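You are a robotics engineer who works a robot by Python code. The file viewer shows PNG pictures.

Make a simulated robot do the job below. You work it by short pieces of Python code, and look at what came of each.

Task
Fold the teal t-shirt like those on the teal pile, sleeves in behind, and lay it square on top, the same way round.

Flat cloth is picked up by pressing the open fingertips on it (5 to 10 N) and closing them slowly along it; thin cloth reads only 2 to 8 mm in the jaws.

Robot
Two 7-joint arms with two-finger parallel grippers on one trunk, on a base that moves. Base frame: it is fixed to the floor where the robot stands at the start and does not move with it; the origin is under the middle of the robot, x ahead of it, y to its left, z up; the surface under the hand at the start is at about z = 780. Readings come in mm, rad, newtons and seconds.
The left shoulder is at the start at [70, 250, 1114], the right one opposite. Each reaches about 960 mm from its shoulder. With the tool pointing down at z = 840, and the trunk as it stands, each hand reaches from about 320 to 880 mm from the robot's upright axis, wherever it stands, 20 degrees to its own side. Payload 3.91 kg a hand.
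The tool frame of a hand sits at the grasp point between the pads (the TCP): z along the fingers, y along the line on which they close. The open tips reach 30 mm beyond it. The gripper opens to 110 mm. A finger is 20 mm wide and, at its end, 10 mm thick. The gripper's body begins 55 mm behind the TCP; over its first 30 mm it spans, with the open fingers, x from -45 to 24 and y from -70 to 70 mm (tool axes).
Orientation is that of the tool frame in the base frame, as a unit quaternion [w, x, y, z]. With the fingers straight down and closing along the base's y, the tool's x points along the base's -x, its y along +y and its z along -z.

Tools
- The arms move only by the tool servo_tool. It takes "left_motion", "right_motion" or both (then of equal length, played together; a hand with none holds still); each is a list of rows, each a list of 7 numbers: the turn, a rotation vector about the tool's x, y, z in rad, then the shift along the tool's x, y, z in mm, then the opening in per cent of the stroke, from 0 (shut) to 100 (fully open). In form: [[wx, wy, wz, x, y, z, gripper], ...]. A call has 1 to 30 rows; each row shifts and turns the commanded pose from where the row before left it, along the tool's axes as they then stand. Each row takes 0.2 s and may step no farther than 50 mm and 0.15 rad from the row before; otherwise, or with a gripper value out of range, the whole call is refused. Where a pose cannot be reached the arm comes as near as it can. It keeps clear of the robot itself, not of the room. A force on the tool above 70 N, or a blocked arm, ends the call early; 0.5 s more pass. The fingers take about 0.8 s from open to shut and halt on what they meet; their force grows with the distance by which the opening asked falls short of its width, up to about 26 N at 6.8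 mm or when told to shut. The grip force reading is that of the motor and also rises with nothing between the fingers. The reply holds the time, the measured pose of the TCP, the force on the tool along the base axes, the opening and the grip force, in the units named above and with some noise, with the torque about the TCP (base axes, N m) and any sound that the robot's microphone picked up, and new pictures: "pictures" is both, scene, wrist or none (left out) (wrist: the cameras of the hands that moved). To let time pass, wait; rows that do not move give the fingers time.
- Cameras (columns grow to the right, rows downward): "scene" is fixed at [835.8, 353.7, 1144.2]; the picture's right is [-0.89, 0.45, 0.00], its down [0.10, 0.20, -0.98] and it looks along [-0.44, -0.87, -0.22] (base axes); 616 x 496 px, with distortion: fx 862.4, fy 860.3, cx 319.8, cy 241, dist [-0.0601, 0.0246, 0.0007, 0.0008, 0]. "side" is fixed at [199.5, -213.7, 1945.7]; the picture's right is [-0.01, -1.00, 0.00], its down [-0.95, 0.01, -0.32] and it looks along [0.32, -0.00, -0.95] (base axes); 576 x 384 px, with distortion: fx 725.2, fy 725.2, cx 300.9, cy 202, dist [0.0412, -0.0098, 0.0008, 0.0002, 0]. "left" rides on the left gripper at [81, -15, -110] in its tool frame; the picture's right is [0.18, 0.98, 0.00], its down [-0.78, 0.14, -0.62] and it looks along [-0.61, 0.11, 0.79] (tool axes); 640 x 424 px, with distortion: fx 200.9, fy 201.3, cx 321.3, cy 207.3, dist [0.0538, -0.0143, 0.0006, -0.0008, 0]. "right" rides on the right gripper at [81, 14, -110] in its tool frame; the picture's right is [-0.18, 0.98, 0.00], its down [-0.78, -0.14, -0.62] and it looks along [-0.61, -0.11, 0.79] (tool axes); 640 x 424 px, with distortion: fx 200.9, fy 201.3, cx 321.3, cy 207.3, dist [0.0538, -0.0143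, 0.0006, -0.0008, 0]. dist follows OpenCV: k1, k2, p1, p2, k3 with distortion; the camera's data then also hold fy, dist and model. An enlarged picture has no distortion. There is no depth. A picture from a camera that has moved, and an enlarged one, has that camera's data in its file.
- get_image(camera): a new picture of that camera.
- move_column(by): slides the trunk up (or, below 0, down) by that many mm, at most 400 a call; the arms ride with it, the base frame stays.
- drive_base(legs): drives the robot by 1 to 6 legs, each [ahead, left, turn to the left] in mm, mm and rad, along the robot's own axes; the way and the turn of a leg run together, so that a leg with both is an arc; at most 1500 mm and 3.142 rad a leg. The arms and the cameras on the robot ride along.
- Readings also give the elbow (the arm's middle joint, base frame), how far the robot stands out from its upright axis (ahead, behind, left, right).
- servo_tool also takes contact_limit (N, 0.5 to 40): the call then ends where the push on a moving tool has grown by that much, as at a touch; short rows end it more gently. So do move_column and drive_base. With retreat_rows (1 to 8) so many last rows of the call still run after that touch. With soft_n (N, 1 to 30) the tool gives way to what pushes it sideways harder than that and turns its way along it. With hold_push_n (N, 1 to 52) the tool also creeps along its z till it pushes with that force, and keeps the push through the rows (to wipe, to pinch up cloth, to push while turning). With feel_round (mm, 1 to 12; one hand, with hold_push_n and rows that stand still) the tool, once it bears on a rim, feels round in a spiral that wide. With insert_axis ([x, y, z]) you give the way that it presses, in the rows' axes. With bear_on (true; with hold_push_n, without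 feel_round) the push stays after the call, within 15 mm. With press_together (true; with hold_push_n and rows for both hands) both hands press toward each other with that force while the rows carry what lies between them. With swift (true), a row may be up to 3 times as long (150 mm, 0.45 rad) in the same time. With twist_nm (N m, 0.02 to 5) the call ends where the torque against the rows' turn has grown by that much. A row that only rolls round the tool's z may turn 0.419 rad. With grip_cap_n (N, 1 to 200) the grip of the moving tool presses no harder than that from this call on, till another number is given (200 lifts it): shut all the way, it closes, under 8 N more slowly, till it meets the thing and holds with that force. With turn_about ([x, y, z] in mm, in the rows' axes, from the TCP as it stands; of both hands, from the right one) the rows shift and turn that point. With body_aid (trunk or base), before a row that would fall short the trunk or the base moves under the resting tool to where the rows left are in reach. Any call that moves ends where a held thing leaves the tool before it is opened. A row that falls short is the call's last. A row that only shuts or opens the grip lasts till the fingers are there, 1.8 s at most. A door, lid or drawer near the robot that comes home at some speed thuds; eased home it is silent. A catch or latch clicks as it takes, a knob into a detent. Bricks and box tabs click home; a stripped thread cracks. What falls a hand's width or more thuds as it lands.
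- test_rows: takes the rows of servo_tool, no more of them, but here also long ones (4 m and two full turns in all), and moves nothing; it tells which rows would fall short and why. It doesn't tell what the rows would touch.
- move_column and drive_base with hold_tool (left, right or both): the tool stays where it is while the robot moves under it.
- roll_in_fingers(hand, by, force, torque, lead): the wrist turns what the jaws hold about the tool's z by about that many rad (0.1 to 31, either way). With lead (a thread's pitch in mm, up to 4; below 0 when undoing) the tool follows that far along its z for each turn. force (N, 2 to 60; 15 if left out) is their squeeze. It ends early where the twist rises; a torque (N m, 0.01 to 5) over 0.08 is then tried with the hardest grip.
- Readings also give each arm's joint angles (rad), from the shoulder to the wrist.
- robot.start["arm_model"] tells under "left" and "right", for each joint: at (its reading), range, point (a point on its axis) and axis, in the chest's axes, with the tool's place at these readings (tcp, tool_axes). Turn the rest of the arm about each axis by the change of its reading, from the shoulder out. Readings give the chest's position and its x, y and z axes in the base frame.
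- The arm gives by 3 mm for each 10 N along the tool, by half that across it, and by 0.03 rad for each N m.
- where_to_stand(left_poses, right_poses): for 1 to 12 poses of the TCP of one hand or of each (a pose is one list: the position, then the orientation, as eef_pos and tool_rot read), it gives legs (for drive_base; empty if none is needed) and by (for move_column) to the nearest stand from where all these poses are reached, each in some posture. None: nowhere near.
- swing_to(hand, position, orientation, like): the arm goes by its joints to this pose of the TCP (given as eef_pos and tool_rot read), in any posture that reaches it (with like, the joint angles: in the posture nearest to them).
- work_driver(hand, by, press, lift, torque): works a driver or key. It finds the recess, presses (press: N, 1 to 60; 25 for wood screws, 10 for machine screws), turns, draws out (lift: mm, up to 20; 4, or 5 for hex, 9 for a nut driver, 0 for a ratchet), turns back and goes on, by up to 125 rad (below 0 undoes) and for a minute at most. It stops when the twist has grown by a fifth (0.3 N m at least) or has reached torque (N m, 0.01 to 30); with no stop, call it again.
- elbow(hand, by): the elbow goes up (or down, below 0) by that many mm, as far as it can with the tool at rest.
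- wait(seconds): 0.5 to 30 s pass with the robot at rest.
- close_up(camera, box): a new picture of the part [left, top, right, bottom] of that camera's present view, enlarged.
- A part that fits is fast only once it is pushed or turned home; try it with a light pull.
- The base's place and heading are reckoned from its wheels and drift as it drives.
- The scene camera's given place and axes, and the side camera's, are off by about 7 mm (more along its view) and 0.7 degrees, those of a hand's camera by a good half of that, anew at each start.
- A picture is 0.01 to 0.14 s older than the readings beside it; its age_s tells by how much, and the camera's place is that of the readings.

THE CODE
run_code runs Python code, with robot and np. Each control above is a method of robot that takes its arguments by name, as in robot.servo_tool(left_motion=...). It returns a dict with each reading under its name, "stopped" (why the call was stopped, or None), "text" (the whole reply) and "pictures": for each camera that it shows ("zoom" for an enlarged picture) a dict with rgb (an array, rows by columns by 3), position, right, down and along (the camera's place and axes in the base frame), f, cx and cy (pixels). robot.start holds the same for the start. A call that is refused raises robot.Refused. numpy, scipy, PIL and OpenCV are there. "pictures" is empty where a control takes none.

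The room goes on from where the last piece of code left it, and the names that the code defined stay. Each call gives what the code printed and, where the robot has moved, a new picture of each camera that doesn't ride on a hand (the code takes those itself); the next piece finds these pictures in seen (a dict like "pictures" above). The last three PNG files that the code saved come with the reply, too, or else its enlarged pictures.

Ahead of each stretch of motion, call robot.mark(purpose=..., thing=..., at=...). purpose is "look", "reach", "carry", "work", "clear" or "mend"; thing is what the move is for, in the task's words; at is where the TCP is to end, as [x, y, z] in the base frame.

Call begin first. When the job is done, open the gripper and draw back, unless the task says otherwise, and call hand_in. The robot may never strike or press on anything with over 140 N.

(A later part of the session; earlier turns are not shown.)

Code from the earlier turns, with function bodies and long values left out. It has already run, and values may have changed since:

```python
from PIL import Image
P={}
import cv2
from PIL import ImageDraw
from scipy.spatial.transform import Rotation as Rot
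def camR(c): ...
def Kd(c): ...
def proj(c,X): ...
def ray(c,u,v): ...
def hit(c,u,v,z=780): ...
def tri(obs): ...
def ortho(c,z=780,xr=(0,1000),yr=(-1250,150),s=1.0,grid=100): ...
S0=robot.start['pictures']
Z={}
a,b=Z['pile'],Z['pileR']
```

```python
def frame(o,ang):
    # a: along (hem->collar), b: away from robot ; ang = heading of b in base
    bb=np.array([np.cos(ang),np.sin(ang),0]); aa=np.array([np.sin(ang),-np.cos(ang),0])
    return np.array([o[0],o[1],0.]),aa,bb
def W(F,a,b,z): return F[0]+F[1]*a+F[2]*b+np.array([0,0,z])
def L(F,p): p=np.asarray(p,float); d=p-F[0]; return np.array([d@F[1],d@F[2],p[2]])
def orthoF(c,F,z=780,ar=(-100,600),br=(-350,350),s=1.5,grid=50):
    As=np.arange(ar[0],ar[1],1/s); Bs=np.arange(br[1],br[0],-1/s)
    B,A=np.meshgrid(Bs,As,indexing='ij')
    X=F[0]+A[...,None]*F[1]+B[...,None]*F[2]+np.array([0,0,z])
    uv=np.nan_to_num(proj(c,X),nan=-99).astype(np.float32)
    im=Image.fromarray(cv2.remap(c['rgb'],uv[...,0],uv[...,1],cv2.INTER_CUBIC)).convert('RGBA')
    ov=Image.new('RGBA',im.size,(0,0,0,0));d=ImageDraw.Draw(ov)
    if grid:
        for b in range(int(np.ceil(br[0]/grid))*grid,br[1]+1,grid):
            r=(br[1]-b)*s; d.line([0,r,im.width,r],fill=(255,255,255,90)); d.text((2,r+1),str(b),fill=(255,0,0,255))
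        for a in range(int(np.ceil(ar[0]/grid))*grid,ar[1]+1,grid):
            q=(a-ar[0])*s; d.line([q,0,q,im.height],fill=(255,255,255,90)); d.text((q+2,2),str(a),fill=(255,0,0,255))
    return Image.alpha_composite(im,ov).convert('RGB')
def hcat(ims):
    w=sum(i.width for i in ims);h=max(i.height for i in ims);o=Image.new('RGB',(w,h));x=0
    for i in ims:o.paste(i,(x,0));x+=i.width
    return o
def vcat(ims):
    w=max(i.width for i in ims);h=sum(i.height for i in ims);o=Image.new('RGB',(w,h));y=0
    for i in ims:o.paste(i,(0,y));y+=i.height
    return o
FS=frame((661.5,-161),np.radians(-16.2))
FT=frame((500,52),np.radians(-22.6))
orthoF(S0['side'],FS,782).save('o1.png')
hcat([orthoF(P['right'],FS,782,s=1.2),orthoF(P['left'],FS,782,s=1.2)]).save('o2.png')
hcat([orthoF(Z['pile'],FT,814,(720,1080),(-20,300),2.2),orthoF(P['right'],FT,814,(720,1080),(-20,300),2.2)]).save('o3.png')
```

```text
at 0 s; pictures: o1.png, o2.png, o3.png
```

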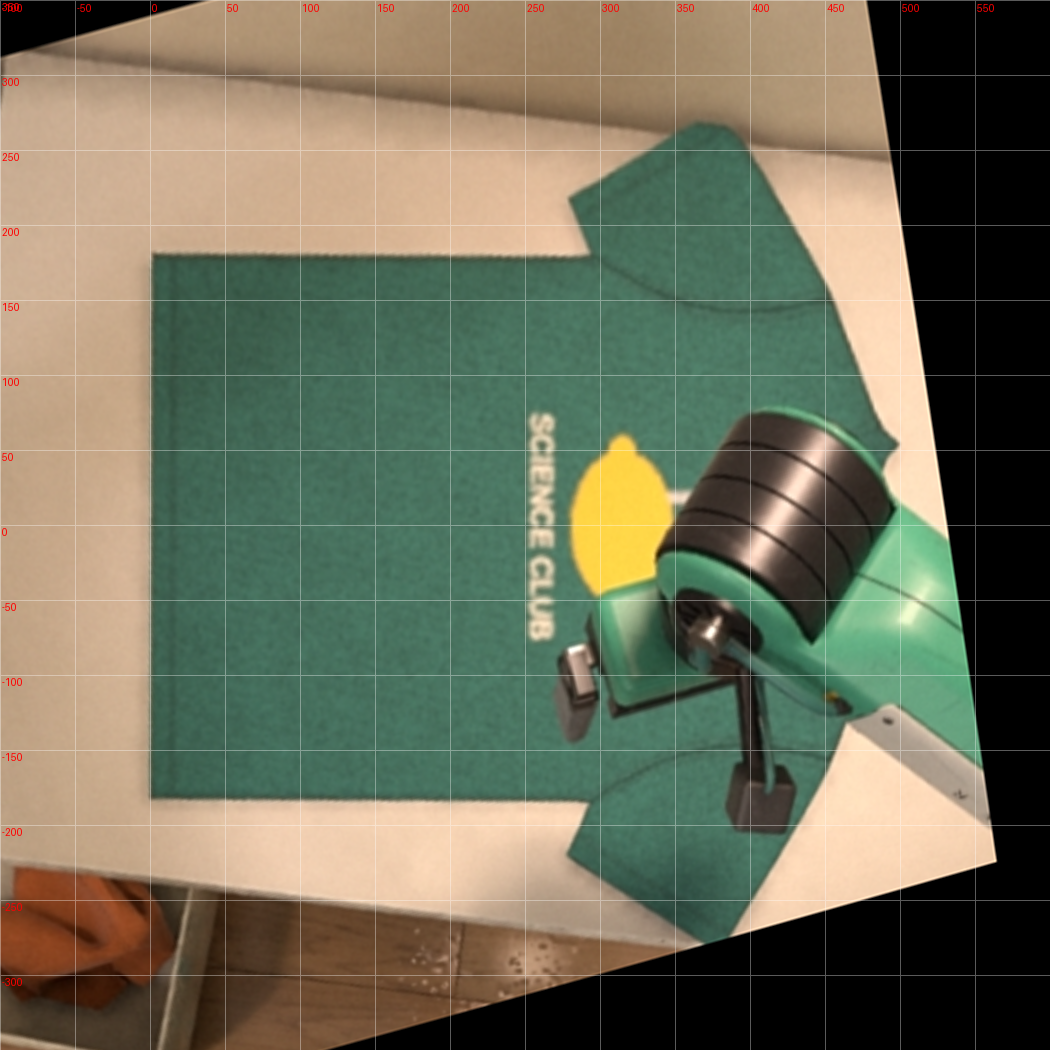

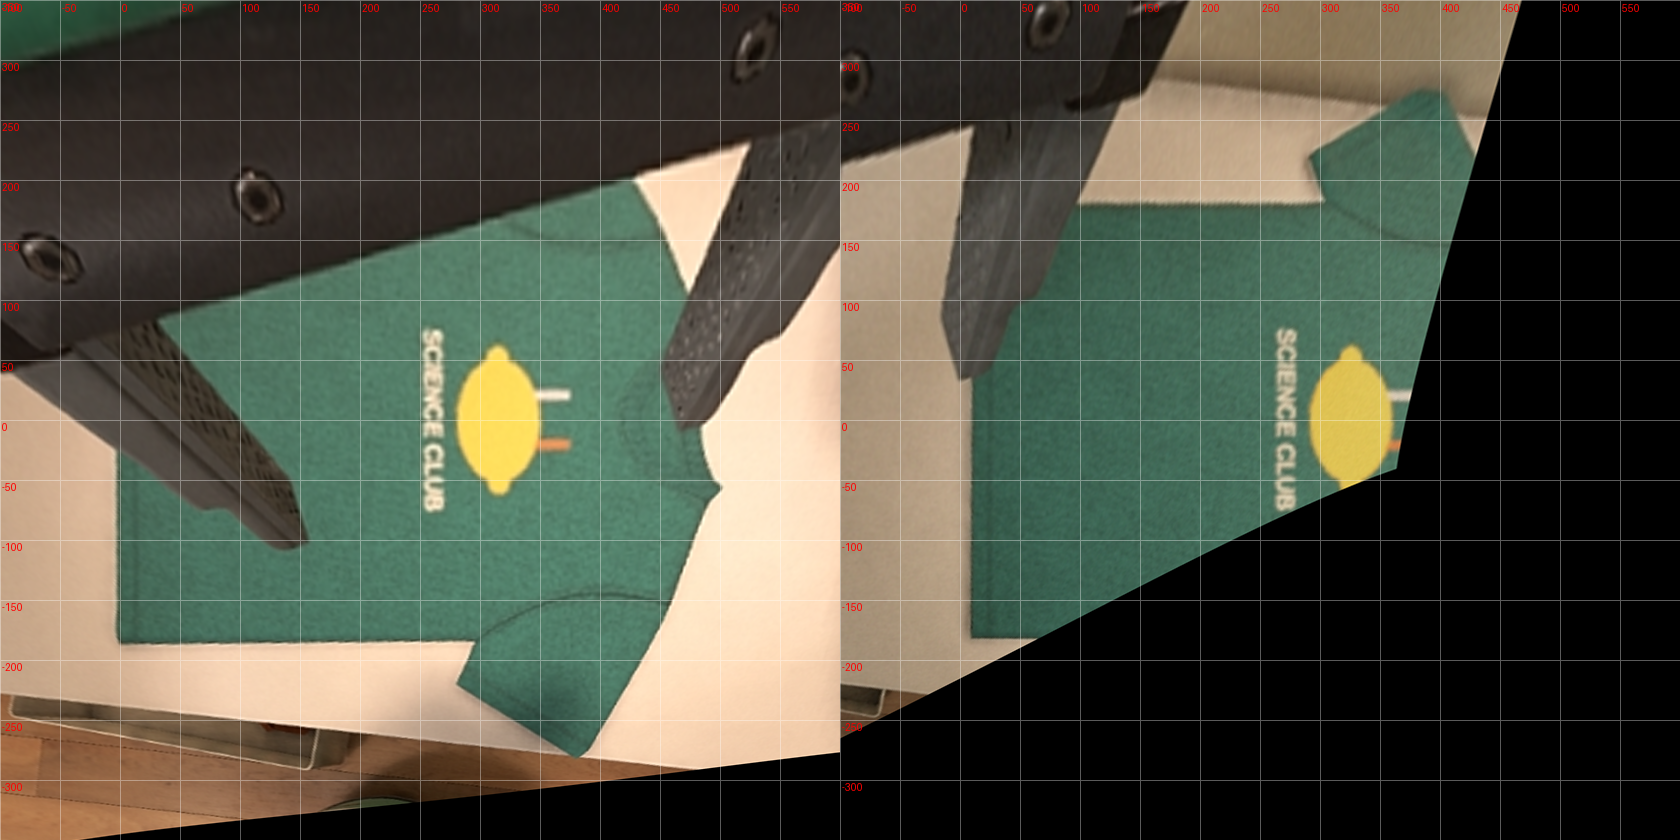

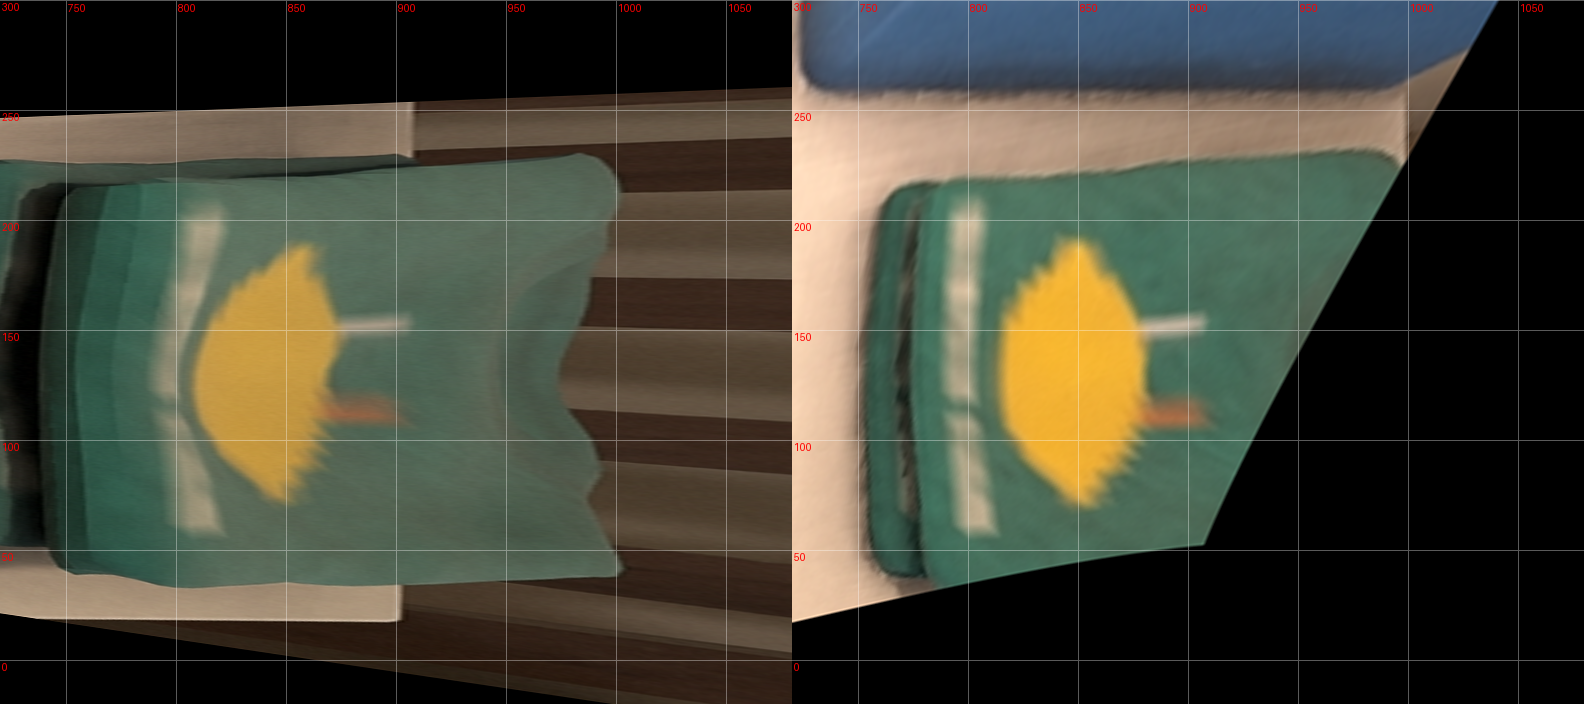

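```python
from scipy.optimize import least_squares
from scipy.spatial.transform import Slerp
AM=robot.start['arm_model']
def fk(h,q):
    m=AM[h];R=np.eye(3);t=np.zeros(3);pts=[]
    for i in range(7):
        p=np.array(m['point'][i]);ax=np.array(m['axis'][i]);ax=ax/np.linalg.norm(ax)
        pts.append(R@p+t)
        Ri=Rot.from_rotvec(ax*(q[i]-m['at'][i])).as_matrix()
        t=t+R@(p-Ri@p);R=R@Ri
    return R@np.array(m['tcp'])+t, R@np.array(m['tool_axes']).T, np.array(pts)
def ik(h,p,R,q0,w=2.0):
    rg=np.array(AM[h]['range'])
    def f(q):
        pp,RR,_=fk(h,q)
        return np.r_[pp-p,300*Rot.from_matrix(RR@R.T).as_rotvec(),w*(q-q0)]
    s=least_squares(f,np.clip(q0,rg[:,0]+.06,rg[:,1]-.06),bounds=(rg[:,0]+.05,rg[:,1]-.05))
    return s.x,np.linalg.norm(s.fun[:6])
def chest(st,z=1113.3):
    Rz=Rot.from_euler('z',st[2]).as_matrix(); return np.array([st[0],st[1],z])+Rz@np.array([5,-1,0]),Rz
def toolR(xdir,lean=None,ang=0):
    x=np.array(xdir,float);z=np.array([0,0,-1.]);R=np.array([x,np.cross(z,x),z]).T
    if ang: # fingers point toward 'lean'
        ax=np.cross(z,lean);R=Rot.from_rotvec(ax/np.linalg.norm(ax)*np.radians(ang)).as_matrix()@R
    return R
def check(h,st,poses,q0,z=1113.3):
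    c,Rz=chest(st,z);q=np.array(q0)
    for tip,R in poses:
        p=tip-30*R[:,2]
        q,e=ik(h,Rz.T@(p-c),Rz.T@R,q)
        print(h,np.round(tip),'err %.1f'%e,np.round(q,2),'elb',np.round(fk(h,q)[2][3]))
    return q
A_,B_=FS[1],FS[2]
st=np.r_[W(FS,235,-680,0)[:2],np.radians(-16.2)];print(st)
for h,a,xd in [('left',14,A_),('right',457,-A_)]:
    ps=[(W(FS,a,-95,900),toolR(xd)),(W(FS,a,-95,780),toolR(xd)),(W(FS,a,65,980),toolR(xd,B_,15)),(W(FS,a,-155,790),toolR(xd,B_,35)),
        (W(FS,a,15,780),toolR(xd)),(W(FS,a,-165,960),toolR(xd,-B_,15)),(W(FS,a,-5,790),toolR(xd,-B_,30))]
    check(h,st,ps,robot.start[h+'_joint angles'])
# laundry basket corner, robot base
print(tri([(S0['side'],212,374),(P['right'],432,35)]))
print([np.round(L(FT,hit(S0['scene'],u,v,z))) for u,v,z in [(397,200,900),(430,245,900),(208,148,950)]])
```

```text
[ -57.06261618 -196.95506403   -0.28274334]
left [ 566. -148.  900.] err 0.0 [ 1.65  0.79 -1.66  1.79 -1.52  1.53 -0.58] elb [362. 521.  22.]
left [ 566. -148.  780.] err 0.0 [ 1.48  0.76 -1.75  1.74 -1.68  1.35 -0.57] elb [368. 514. -30.]
left [ 720. -193.  980.] err 0.0 [ 1.73  0.6  -1.62  1.37 -1.63  1.45 -0.8 ] elb [403. 463.  53.]
left [ 509. -131.  790.] err 0.0 [ 1.29  0.98 -1.72  2.28 -2.56  1.3  -0.08] elb [297. 572. -70.]
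left [ 672. -179.  780.] err 0.0 [ 1.31  0.58 -1.43  1.31 -1.78  1.51 -0.84] elb [401. 453. -87.]
left [ 499. -128.  960.] err 0.0 [ 1.52  0.79 -1.35  1.82 -1.33  1.89 -0.49] elb [362. 522. -11.]
left [ 653. -173.  790.] err 0.1 [ 1.36  0.34 -1.51  0.79 -1.47  1.9  -1.09] elb [443. 365. -77.]
right [ 443. -573.  900.] err 0.0 [ 2.1   0.65 -2.29  1.79 -1.21  1.14 -0.66] elb [ 357. -476.  156.]
right [ 443. -573.  780.] err 0.0 [ 1.9   0.59 -2.36  1.74 -1.36  0.95 -0.6 ] elb [ 392. -460.   98.]
right [ 596. -618.  980.] err 0.0 [ 2.06  0.51 -2.2   1.37 -1.24  1.12 -0.85] elb [ 387. -428.  160.]
right [ 385. -557.  790.] err 0.1 [ 1.63  0.91 -2.13  2.28 -2.55  1.16  0.13] elb [ 327. -552.    8.]
right [ 548. -604.  780.] err 0.1 [ 1.47  0.58 -1.71  1.31 -1.6   1.36 -0.83] elb [ 410. -451.  -36.]
right [ 376. -554.  960.] err 0.0 [ 1.73  0.81 -1.63  1.82 -1.22  1.73 -0.54] elb [ 353. -523.   47.]
right [ 529. -598.  790.] err 0.1 [ 1.44  0.34 -1.73  0.79 -1.28  1.82 -1.11] elb [ 447. -361.  -51.]
(array([361.19950143, -11.28099695, 236.28599895]), [np.float64(1.3635065425093416), np.float64(1.3635065425092483)])
[array([952., -31., 900.]), array([630., -21., 900.]), array([1273.,  288.,  950.])]
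at 0 s; pictures: none, as the robot has not moved
```

```python
last=robot.start
def leg_to(st):
    x,y,th=last['robot x, y, heading'];dth=st[2]-th
    d=Rot.from_euler('z',-(th+dth/2)).as_matrix()[:2,:2]@(np.array(st[:2])-[x,y])
    d=d/np.sinc(dth/2/np.pi)
    return [float(d[0]),float(d[1]),float(dth)]
def show(r):
    for k in ['stopped','clock','robot x, y, heading','chest position']:
        if k in r: print(k,r[k])
    for h in ['left','right']:
        if h+'_eef_pos' in r:
            p,R=pose(h,r);tip=p+30*R[:,2]
            print(h,'tip',np.round(tip,1),'FS',np.round(L(FS,tip),1),'z-ax',np.round(R[:,2],3),'F',r.get(h+'_contact_force'),'w',r.get(h+'_width'),'g',r.get(h+'_grasp_force'),'q',np.round(r[h+'_joint angles'],2))
def pose(h,r=None):
    r=r or last;q=r[h+'_tool_rot']
    return np.array(r[h+'_eef_pos'],float),Rot.from_quat([q[1],q[2],q[3],q[0]]).as_matrix()
st=np.r_[W(FS,235,-660,0)[:2],np.radians(-16.2)]
robot.mark(purpose='reach',thing='teal t-shirt',at=[float(x) for x in W(FS,14,-95,810)])
last=robot.drive_base(legs=[leg_to(st)])
print(last['text'])
def grab(*cs): return {c:robot.get_image(camera=c)['pictures'][c] for c in cs}
P1=grab('left','right','side')
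hcat([orthoF(P1['left'],FS,782,s=1.2),orthoF(P1['right'],FS,782,s=1.2)]).save('o1.png')
Image.fromarray(P1['right']['rgb']).resize((1280,848),Image.LANCZOS).save('o2.png')
orthoF(P1['right'],FT,814,(720,1080),(-20,300),2.5).save('o3.png')
```

```text
clock: 2.0
left_eef_pos: [509.1, -387.5, 1083.6]
left_tool_rot: [-0.001, 0.137, 0.99, 0.003]
left_contact_force: [0.1, -0.1, -0.1]
left_moment: [0.0, 0.01, 0.0]
left_width: 109.9
left_grasp_force: 0.1
left_joint angles: [1.829, 0.222, -1.496, 1.485, -1.332, 1.724, -1.854]
left_elbow: [483.9, -19.0, 1215.9]
right_eef_pos: [237.4, -713.1, 1079.1]
right_tool_rot: [0.0, 0.133, 0.991, 0.0]
right_contact_force: [0.0, -0.2, -0.2]
right_moment: [0.02, 0.0, 0.0]
right_width: 109.9
right_grasp_force: 0.1
right_joint angles: [2.642, 1.401, -2.246, 2.162, -1.227, 1.801, -2.407]
right_elbow: [-94.0, -853.9, 1180.2]
trunk travel left (down, up): [-549.0, 391.0]
robot x, y, heading: [-37.6, -203.0, -0.272]
stands out: [620.0, 290.0, 380.0, 720.0]
chest position: [-33.6, -207.5, 1113.2]
chest axes: [[0.9624, -0.2715, -0.0033], [0.2715, 0.9624, 0.003], [0.0024, -0.0037, 1.0]]
at 2 s; pictures: scene, side, o1.png, o2.png, o3.png
```

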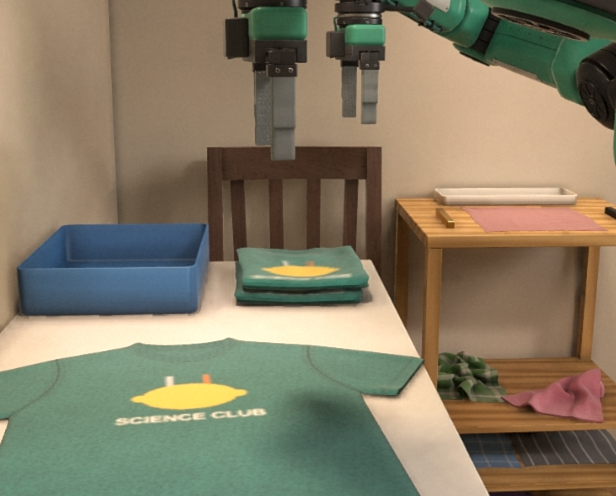

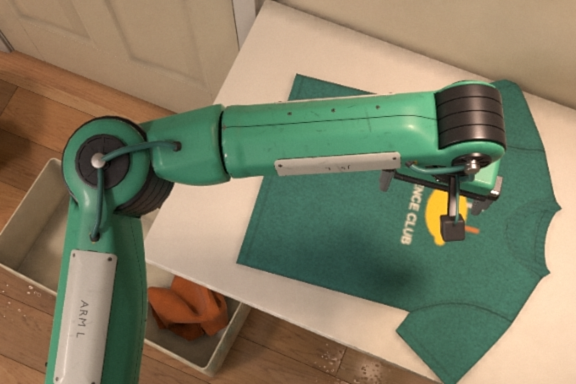

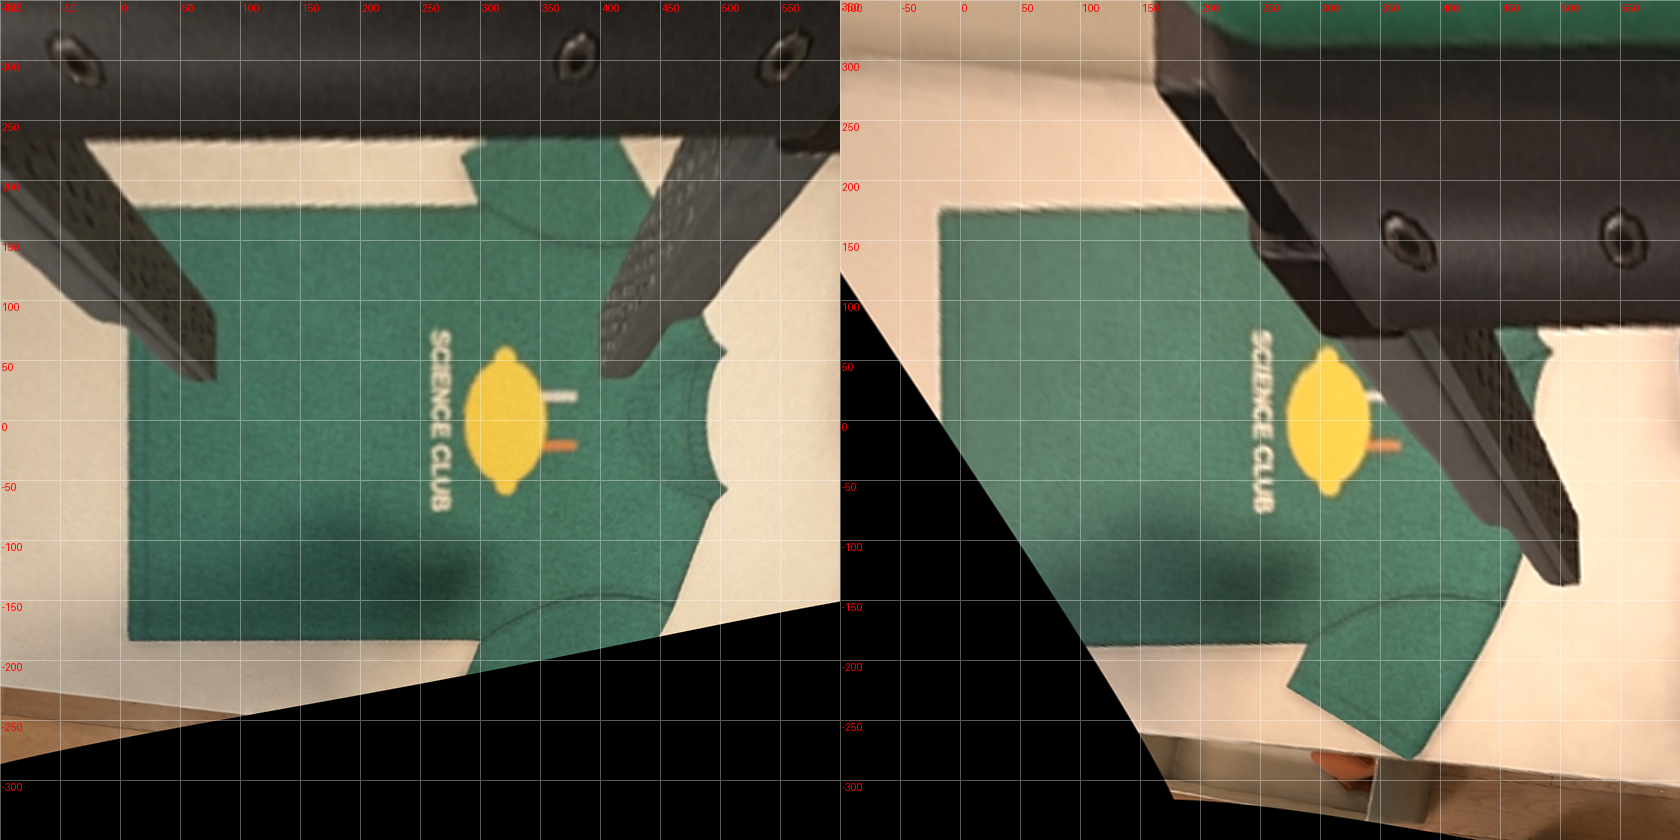

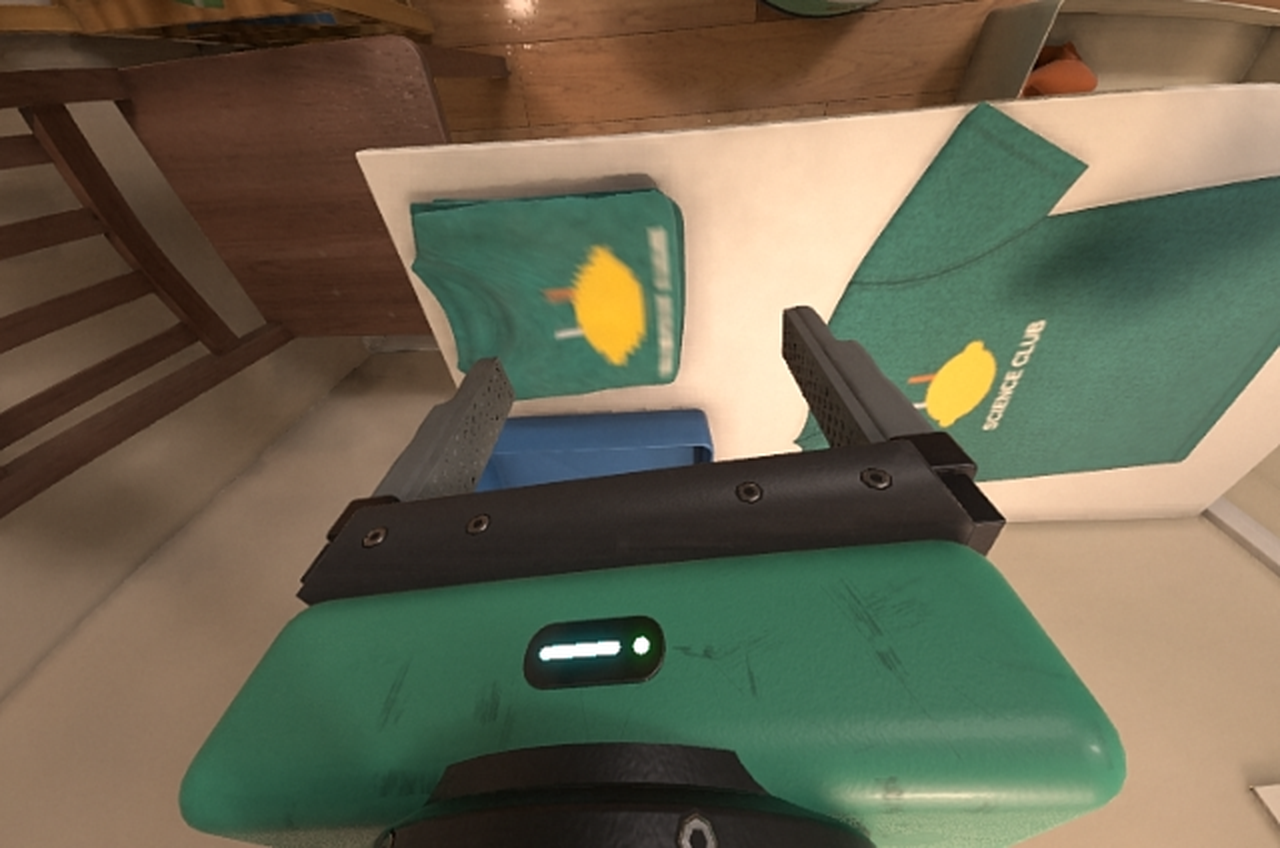

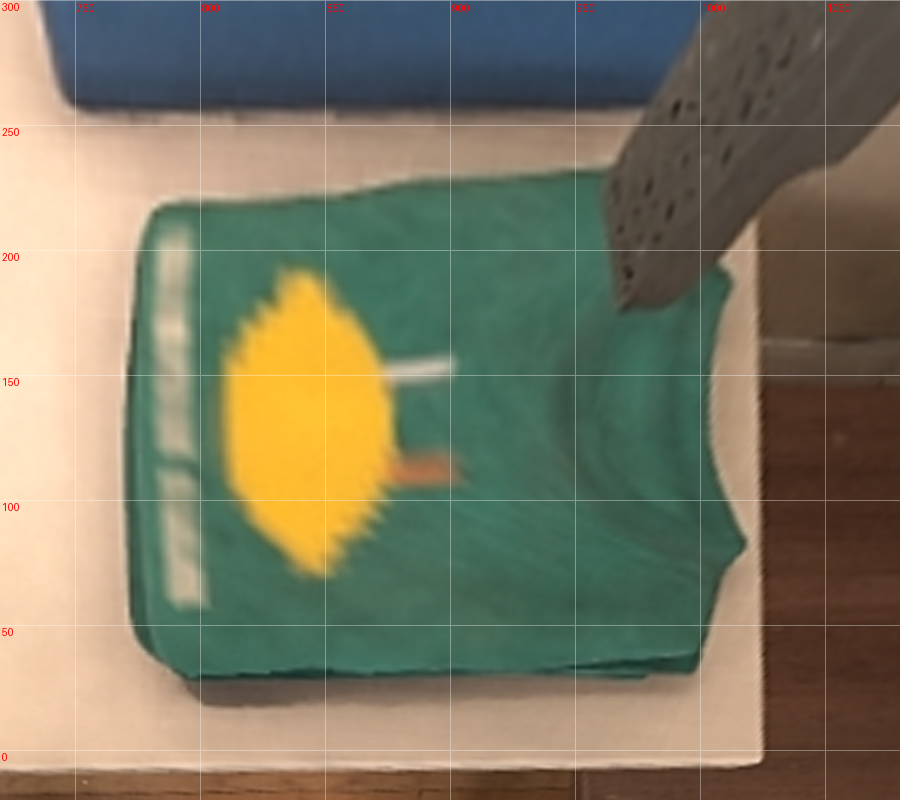

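```python
def rows_from(h,seq,start=None):
    # seq: list of (tip,R,grip)
    p,R=start or pose(h);out=[]
    for tip,Rn,g in seq:
        pn=np.asarray(tip,float)-30*Rn[:,2]
        out.append([float(x) for x in np.r_[Rot.from_matrix(R.T@Rn).as_rotvec(),R.T@(pn-p),g]])
        p,R=pn,Rn
    return out
def tipof(h):
    p,R=pose(h);return p+30*R[:,2],R
def ease(n):
    t=np.arange(1,n+1)/n
    w=np.minimum(1,np.minimum(np.arange(1,n+1),np.arange(n,0,-1))/2.0) if n>3 else np.ones(n)
    return np.cumsum(w)/w.sum()
def line(h,tip,R,g0,g1,n,via=None):
    t0,R0=tipof(h);sl=Slerp([0,1],Rot.from_matrix([R0,R]));seq=[]
    for s in np.clip(ease(n),0,1):
        p=t0+(tip-t0)*s if via is None else (1-s)**2*t0+2*s*(1-s)*via+s*s*tip
        seq.append((p,sl(s).as_matrix(),g0+(g1-g0)*s))
    return seq
def go(sl=None,sr=None,test=False,**kw):
    global last
    a={}
    if sl is not None:a['left_motion']=rows_from('left',sl)
    if sr is not None:a['right_motion']=rows_from('right',sr)
    if test:
        print(robot.test_rows(**a)['text']);return
    last=robot.servo_tool(**a,**kw);show(last);return last
G=42
RL,RR=toolR(A_),toolR(-A_)
tl,tr=W(FS,16,-95,815),W(FS,455,-95,815)
sl=line('left',tl,RL,100,G,14,via=W(FS,30,-95,960));sr=line('right',tr,RR,100,G,14,via=W(FS,470,-110,960))
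go(sl,sr,test=True)
```

```text
every row is in reach
at 2 s; pictures: scene, side
```

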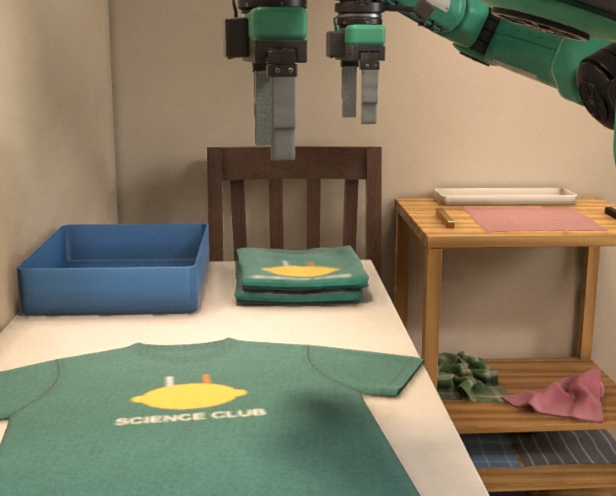

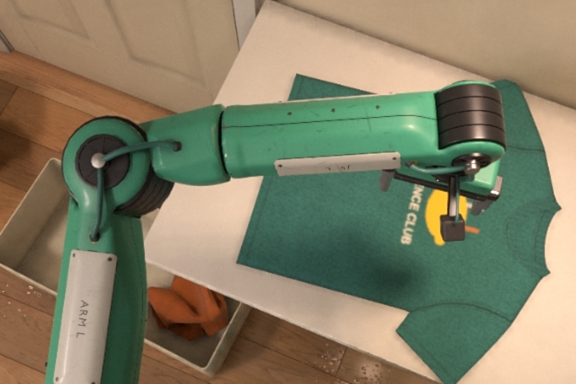

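```python
robot.mark(purpose='reach',thing='teal t-shirt, near fold line at hem and shoulder',at=[float(x) for x in W(FS,16,-95,812)])
go(sl,sr)
P2=grab('left','right')
hcat([orthoF(P2['left'],FS,783,(-60,160),(-220,30),3),orthoF(P2['right'],FS,783,(320,540),(-220,30),3)]).save('o1.png')
hcat([Image.fromarray(P2[h]['rgb']) for h in ['left','right']]).save('o2.png')
```

```text
stopped None
clock 6.0
robot x, y, heading [-37.5, -202.9, -0.271]
chest position [-32.0, -204.4, 1113.4]
left tip [ 565.7 -147.7  815.6] FS [ 13.9 -95.7 815.6] z-ax [-0.    -0.003 -1.   ] F [0.0, 0.0, 0.1] w 45.9 g 0.1 q [ 1.55  0.8  -1.74  1.85 -1.64  1.39 -0.53]
right tip [ 443.2 -569.6  816.5] FS [453.3 -95.6 816.5] z-ax [-0.003 -0.002 -1.   ] F [0.1, -0.3, -0.1] w 45.9 g 0.0 q [ 1.88  0.72 -2.18  1.86 -1.45  1.13 -0.52]
at 6 s; pictures: scene, side, o1.png, o2.png
```

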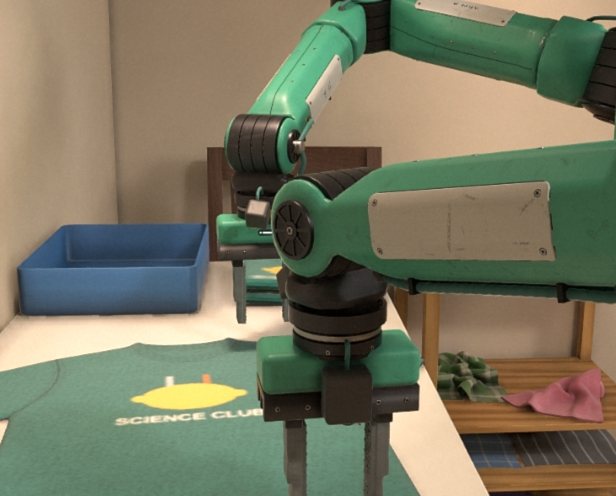

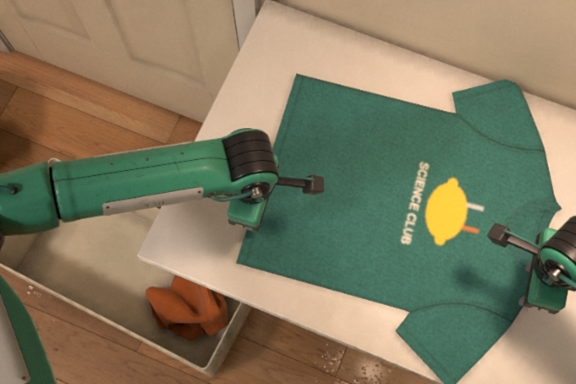

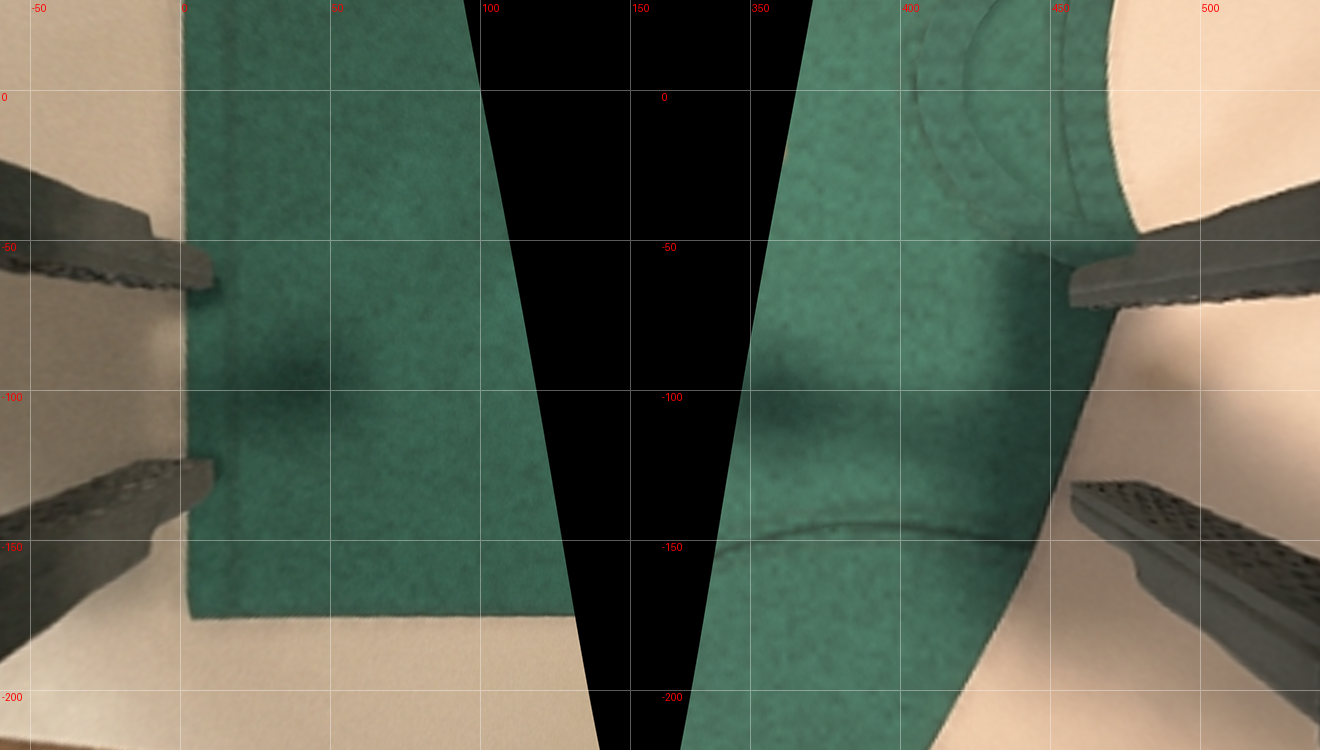

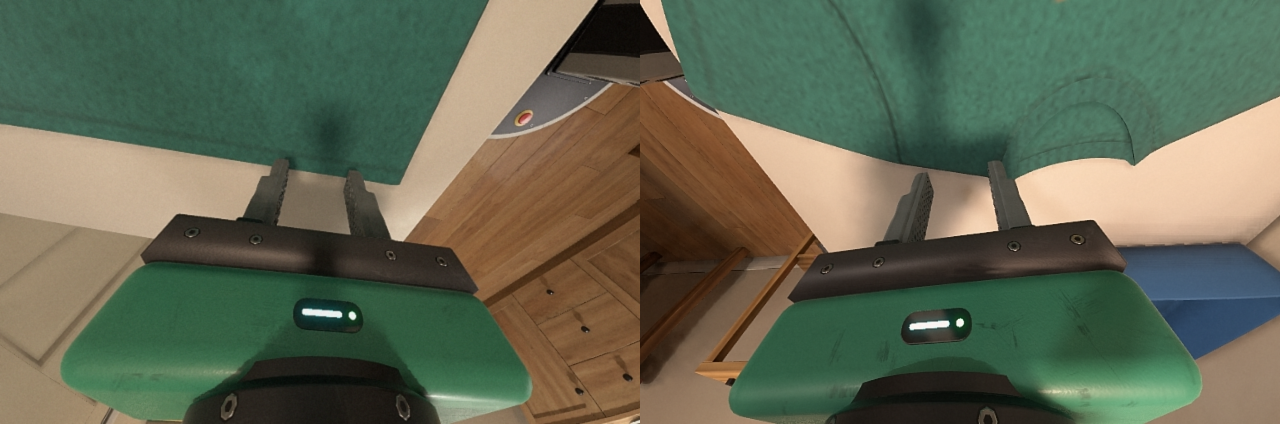

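```python
tl,tr=W(FS,14,-95,787),W(FS,446,-94,787)
go(line('left',tl,RL,G,G,2),line('right',tr,RR,G,G,2))
still=lambda g,n:[[0,0,0,0,0,0,g]]*n
last=robot.servo_tool(left_motion=still(G,5),right_motion=still(G,5),hold_push_n=7);show(last);print(last['text'])
P3=grab('left','right')
hcat([Image.fromarray(P3[h]['rgb'][60:260,200:440]).resize((720,600),Image.LANCZOS) for h in ['left','right']]).save('o2.png')
```

```text
stopped None
clock 6.9
robot x, y, heading [-37.5, -202.9, -0.271]
chest position [-31.9, -204.4, 1113.4]
left tip [ 566.6 -148.6  786.9] FS [ 14.6 -94.6 786.9] z-ax [-0.    -0.003 -1.   ] F [0.2, 0.1, -0.1] w 45.9 g 0.1 q [ 1.51  0.79 -1.76  1.82 -1.68  1.35 -0.53]
right tip [ 446.  -563.3  787.2] FS [446.5 -94.7 787.2] z-ax [ 0.006  0.002 -1.   ] F [-0.1, -0.3, 0.0] w 45.9 g 0.1 q [ 1.82  0.7  -2.19  1.84 -1.5   1.08 -0.49]
stopped None
clock 8.2
robot x, y, heading [-37.6, -202.9, -0.271]
chest position [-33.2, -204.1, 1113.4]
left tip [ 566.6 -148.4  784.9] FS [ 14.4 -94.6 784.9] z-ax [ 0.001 -0.004 -1.   ] F [-0.3, -0.4, 7.7] w 45.9 g 0.0 q [ 1.5   0.79 -1.76  1.82 -1.68  1.35 -0.53]
right tip [ 446.5 -563.   783.2] FS [446.  -94.3 783.2] z-ax [ 0.005  0.004 -1.   ] F [-0.1, 0.7, 7.0] w 45.9 g 0.1 q [ 1.81  0.69 -2.19  1.83 -1.5   1.07 -0.49]
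clock: 8.2
left_eef_pos: [566.6, -148.3, 814.9]
left_tool_rot: [-0.001, -0.6, 0.8, -0.002]
left_contact_force: [-0.3, -0.4, 7.7]
left_mean force: [0.26, -0.24, 5.51]
left_moment: [0.04, 0.02, 0.01]
left_width: 45.9
left_grasp_force: 0.0
left_joint angles: [1.501, 0.787, -1.761, 1.82, -1.682, 1.346, -0.531]
left_elbow: [456.0, 198.0, 1088.9]
right_eef_pos: [446.4, -563.1, 813.2]
right_tool_rot: [0.0, 0.801, 0.598, 0.003]
right_contact_force: [-0.1, 0.7, 7.0]
right_mean force: [-0.27, -0.81, 4.75]
right_moment: [0.13, 0.06, -0.01]
right_width: 45.9
right_grasp_force: 0.1
right_joint angles: [1.81, 0.693, -2.187, 1.831, -1.503, 1.073, -0.492]
right_elbow: [198.1, -781.0, 1177.9]
left joints allow a turn about the tool's z of: [2.443, -3.491]
right joints allow a turn about the tool's z of: [3.491, -2.443]
trunk travel left (down, up): [-549.0, 391.0]
robot x, y, heading: [-37.6, -202.9, -0.271]
stands out: [620.0, 290.0, 600.0, 580.0]
chest position: [-33.2, -204.1, 1113.4]
chest axes: [[0.9626, -0.2708, -0.0029], [0.2708, 0.9626, 0.0], [0.0028, -0.0007, 1.0]]
at 8 s; pictures: scene, side, o2.png
```

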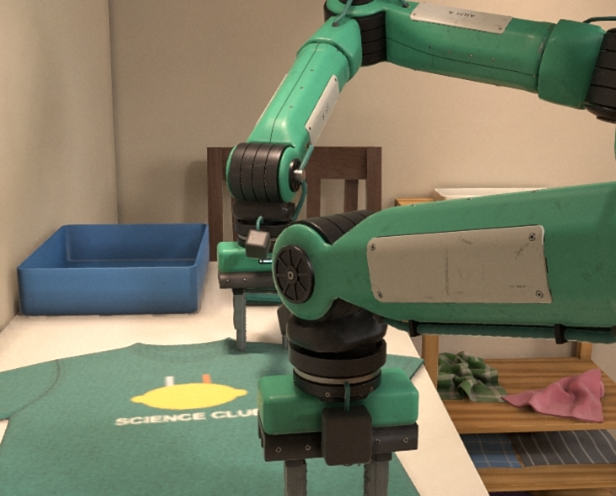

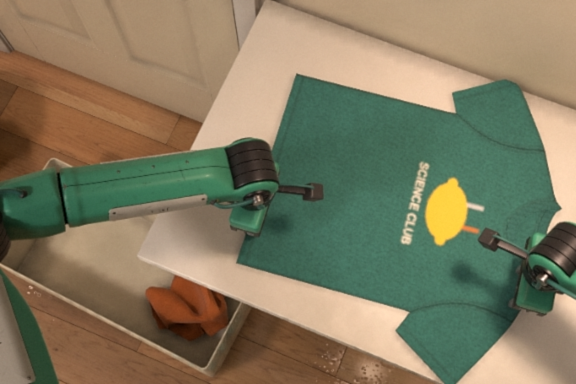

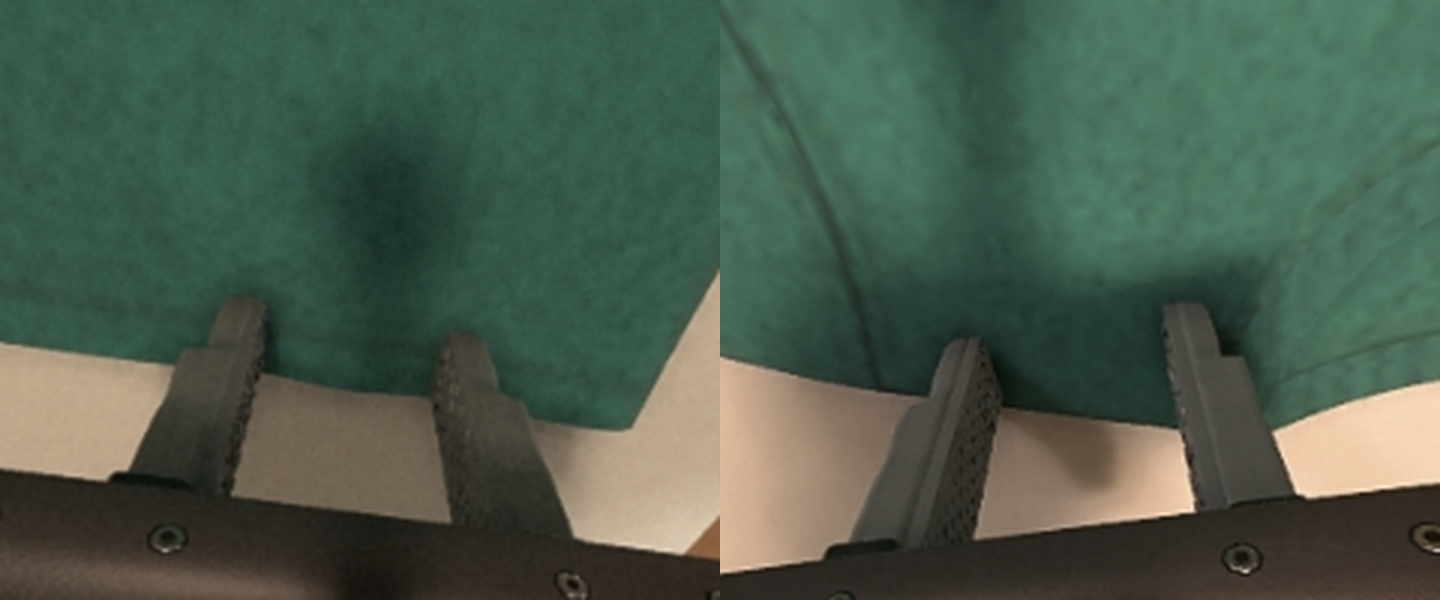

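```python
robot.mark(purpose='work',thing='teal t-shirt, pinch near fold line',at=[float(x) for x in pose('left')[0]])
def closing(g0,n=8): return [[0,0,0,0,0,0,float(g)] for g in np.linspace(g0,0,n+1)[1:]]+still(0,1)
last=robot.servo_tool(left_motion=closing(G),right_motion=closing(G),hold_push_n=7);show(last)
def fingers(name='o2.png',box=(200,60,440,260)):
    ims=[Image.fromarray(robot.close_up(camera=h,box=list(box))['pictures']['zoom']['rgb']) for h in ['left','right']]
    hcat(ims).save(name)
fingers()
```

```text
stopped None
clock 15.2
robot x, y, heading [-37.5, -202.9, -0.271]
chest position [-33.4, -203.9, 1113.4]
left tip [ 566.6 -148.5  784.9] FS [ 14.5 -94.7 784.9] z-ax [ 0.005 -0.004 -1.   ] F [-2.6, 0.8, 8.4] w 6.7 g 3.6 q [ 1.5   0.79 -1.76  1.82 -1.69  1.35 -0.52]
right tip [ 446.9 -563.   783.4] FS [445.9 -93.9 783.4] z-ax [ 0.004 -0.002 -1.   ] F [0.4, 0.1, 5.6] w 5.5 g 3.9 q [ 1.81  0.69 -2.18  1.83 -1.51  1.08 -0.49]
at 15 s; pictures: scene, side, o2.png
```

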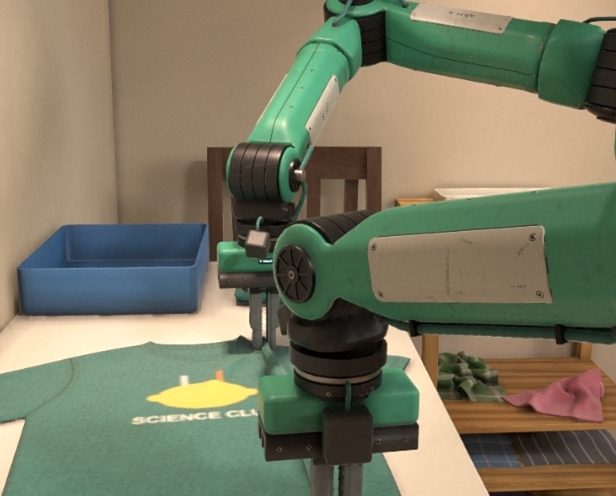

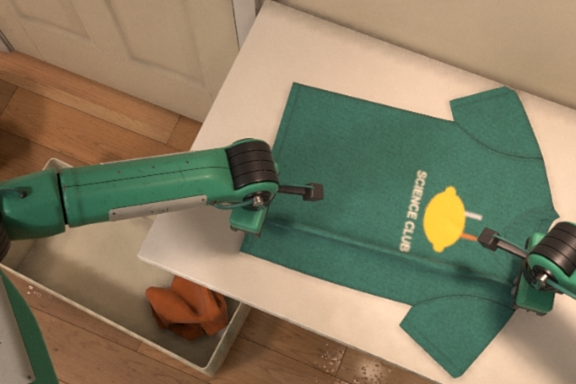

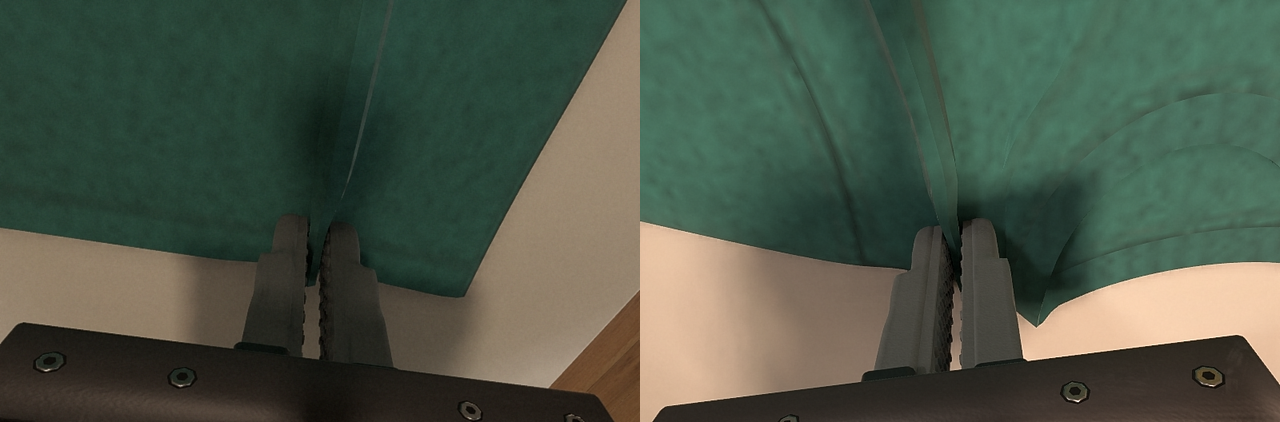

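```python
from scipy.interpolate import PchipInterpolator
def curve(keys,n):
    k=np.array(keys,float);d=np.r_[0,np.cumsum(np.linalg.norm(np.diff(k[:,:2],axis=0),axis=1)+1e-6)]
    return PchipInterpolator(d/d[-1],k)(np.clip(ease(n),0,1))
aL,aR=14.0,446.5
def pair(keys,n,g=0,lean=1):
    c=curve(keys,n)
    return ([(W(FS,aL,b,z),toolR(A_,lean*B_,t),g) for b,z,t in c],[(W(FS,aR,b,z-1),toolR(-A_,lean*B_,t),g) for b,z,t in c])
robot.mark(purpose='work',thing='teal t-shirt, fold near side and sleeve under',at=[float(x) for x in W(FS,aL,50,1015)])
sl,sr=pair([(-94.5,785,0),(-88,810,0),(-20,895,6),(50,985,15)],13)
go(sl,sr)
hcat([Image.fromarray(c['rgb']) for c in grab('left','right').values()]).save('o2.png')
```

```text
stopped None
clock 18.2
robot x, y, heading [-37.5, -202.9, -0.271]
chest position [-31.2, -204.6, 1113.5]
left tip [ 706.2 -189.3  980.7] FS [ 14.7  50.8 980.7] z-ax [ 0.247 -0.072 -0.966] F [-0.2, -0.4, -0.3] w 3.3 g 26.0 q [ 1.74  0.66 -1.62  1.52 -1.64  1.46 -0.72]
right tip [ 584.9 -603.5  980.8] FS [446.3  49.9 980.8] z-ax [ 0.247 -0.074 -0.966] F [0.1, 0.2, -0.4] w 3.3 g 25.9 q [ 2.01  0.62 -2.02  1.54 -1.41  1.23 -0.7 ]
at 18 s; pictures: scene, side, o2.png
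```

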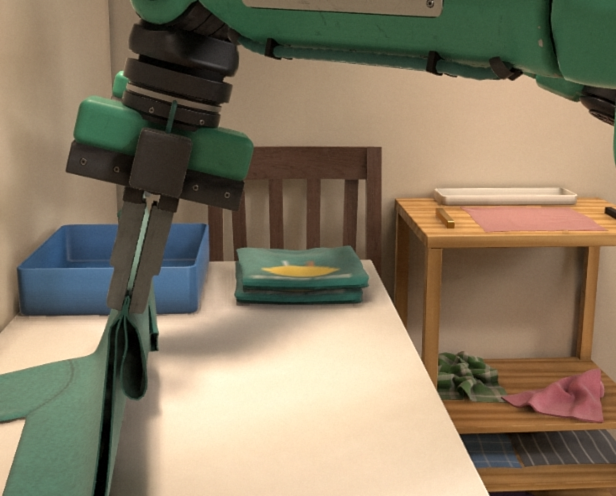

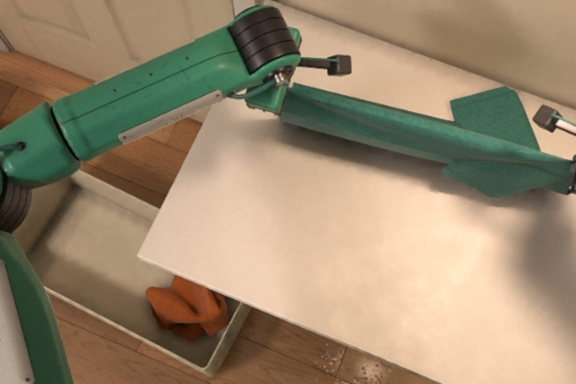

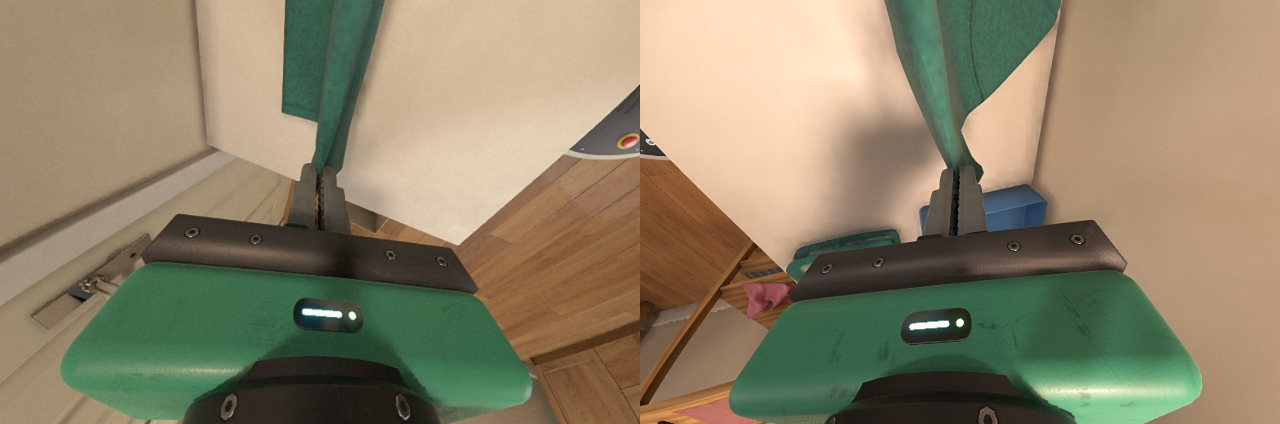

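```python
def zoom(c,b,name,k=1.5):
    z=robot.close_up(camera=c,box=list(b))['pictures']['zoom'];im=Image.fromarray(z['rgb'])
    im.resize((int(im.width*k),int(im.height*k)),Image.LANCZOS).save(name);return z
z1=zoom('scene',(20,280,280,496),'o1.png');z2=zoom('side',(380,70,576,220),'o2.png',2)
```

```text
at 19 s; pictures: o1.png, o2.png
```

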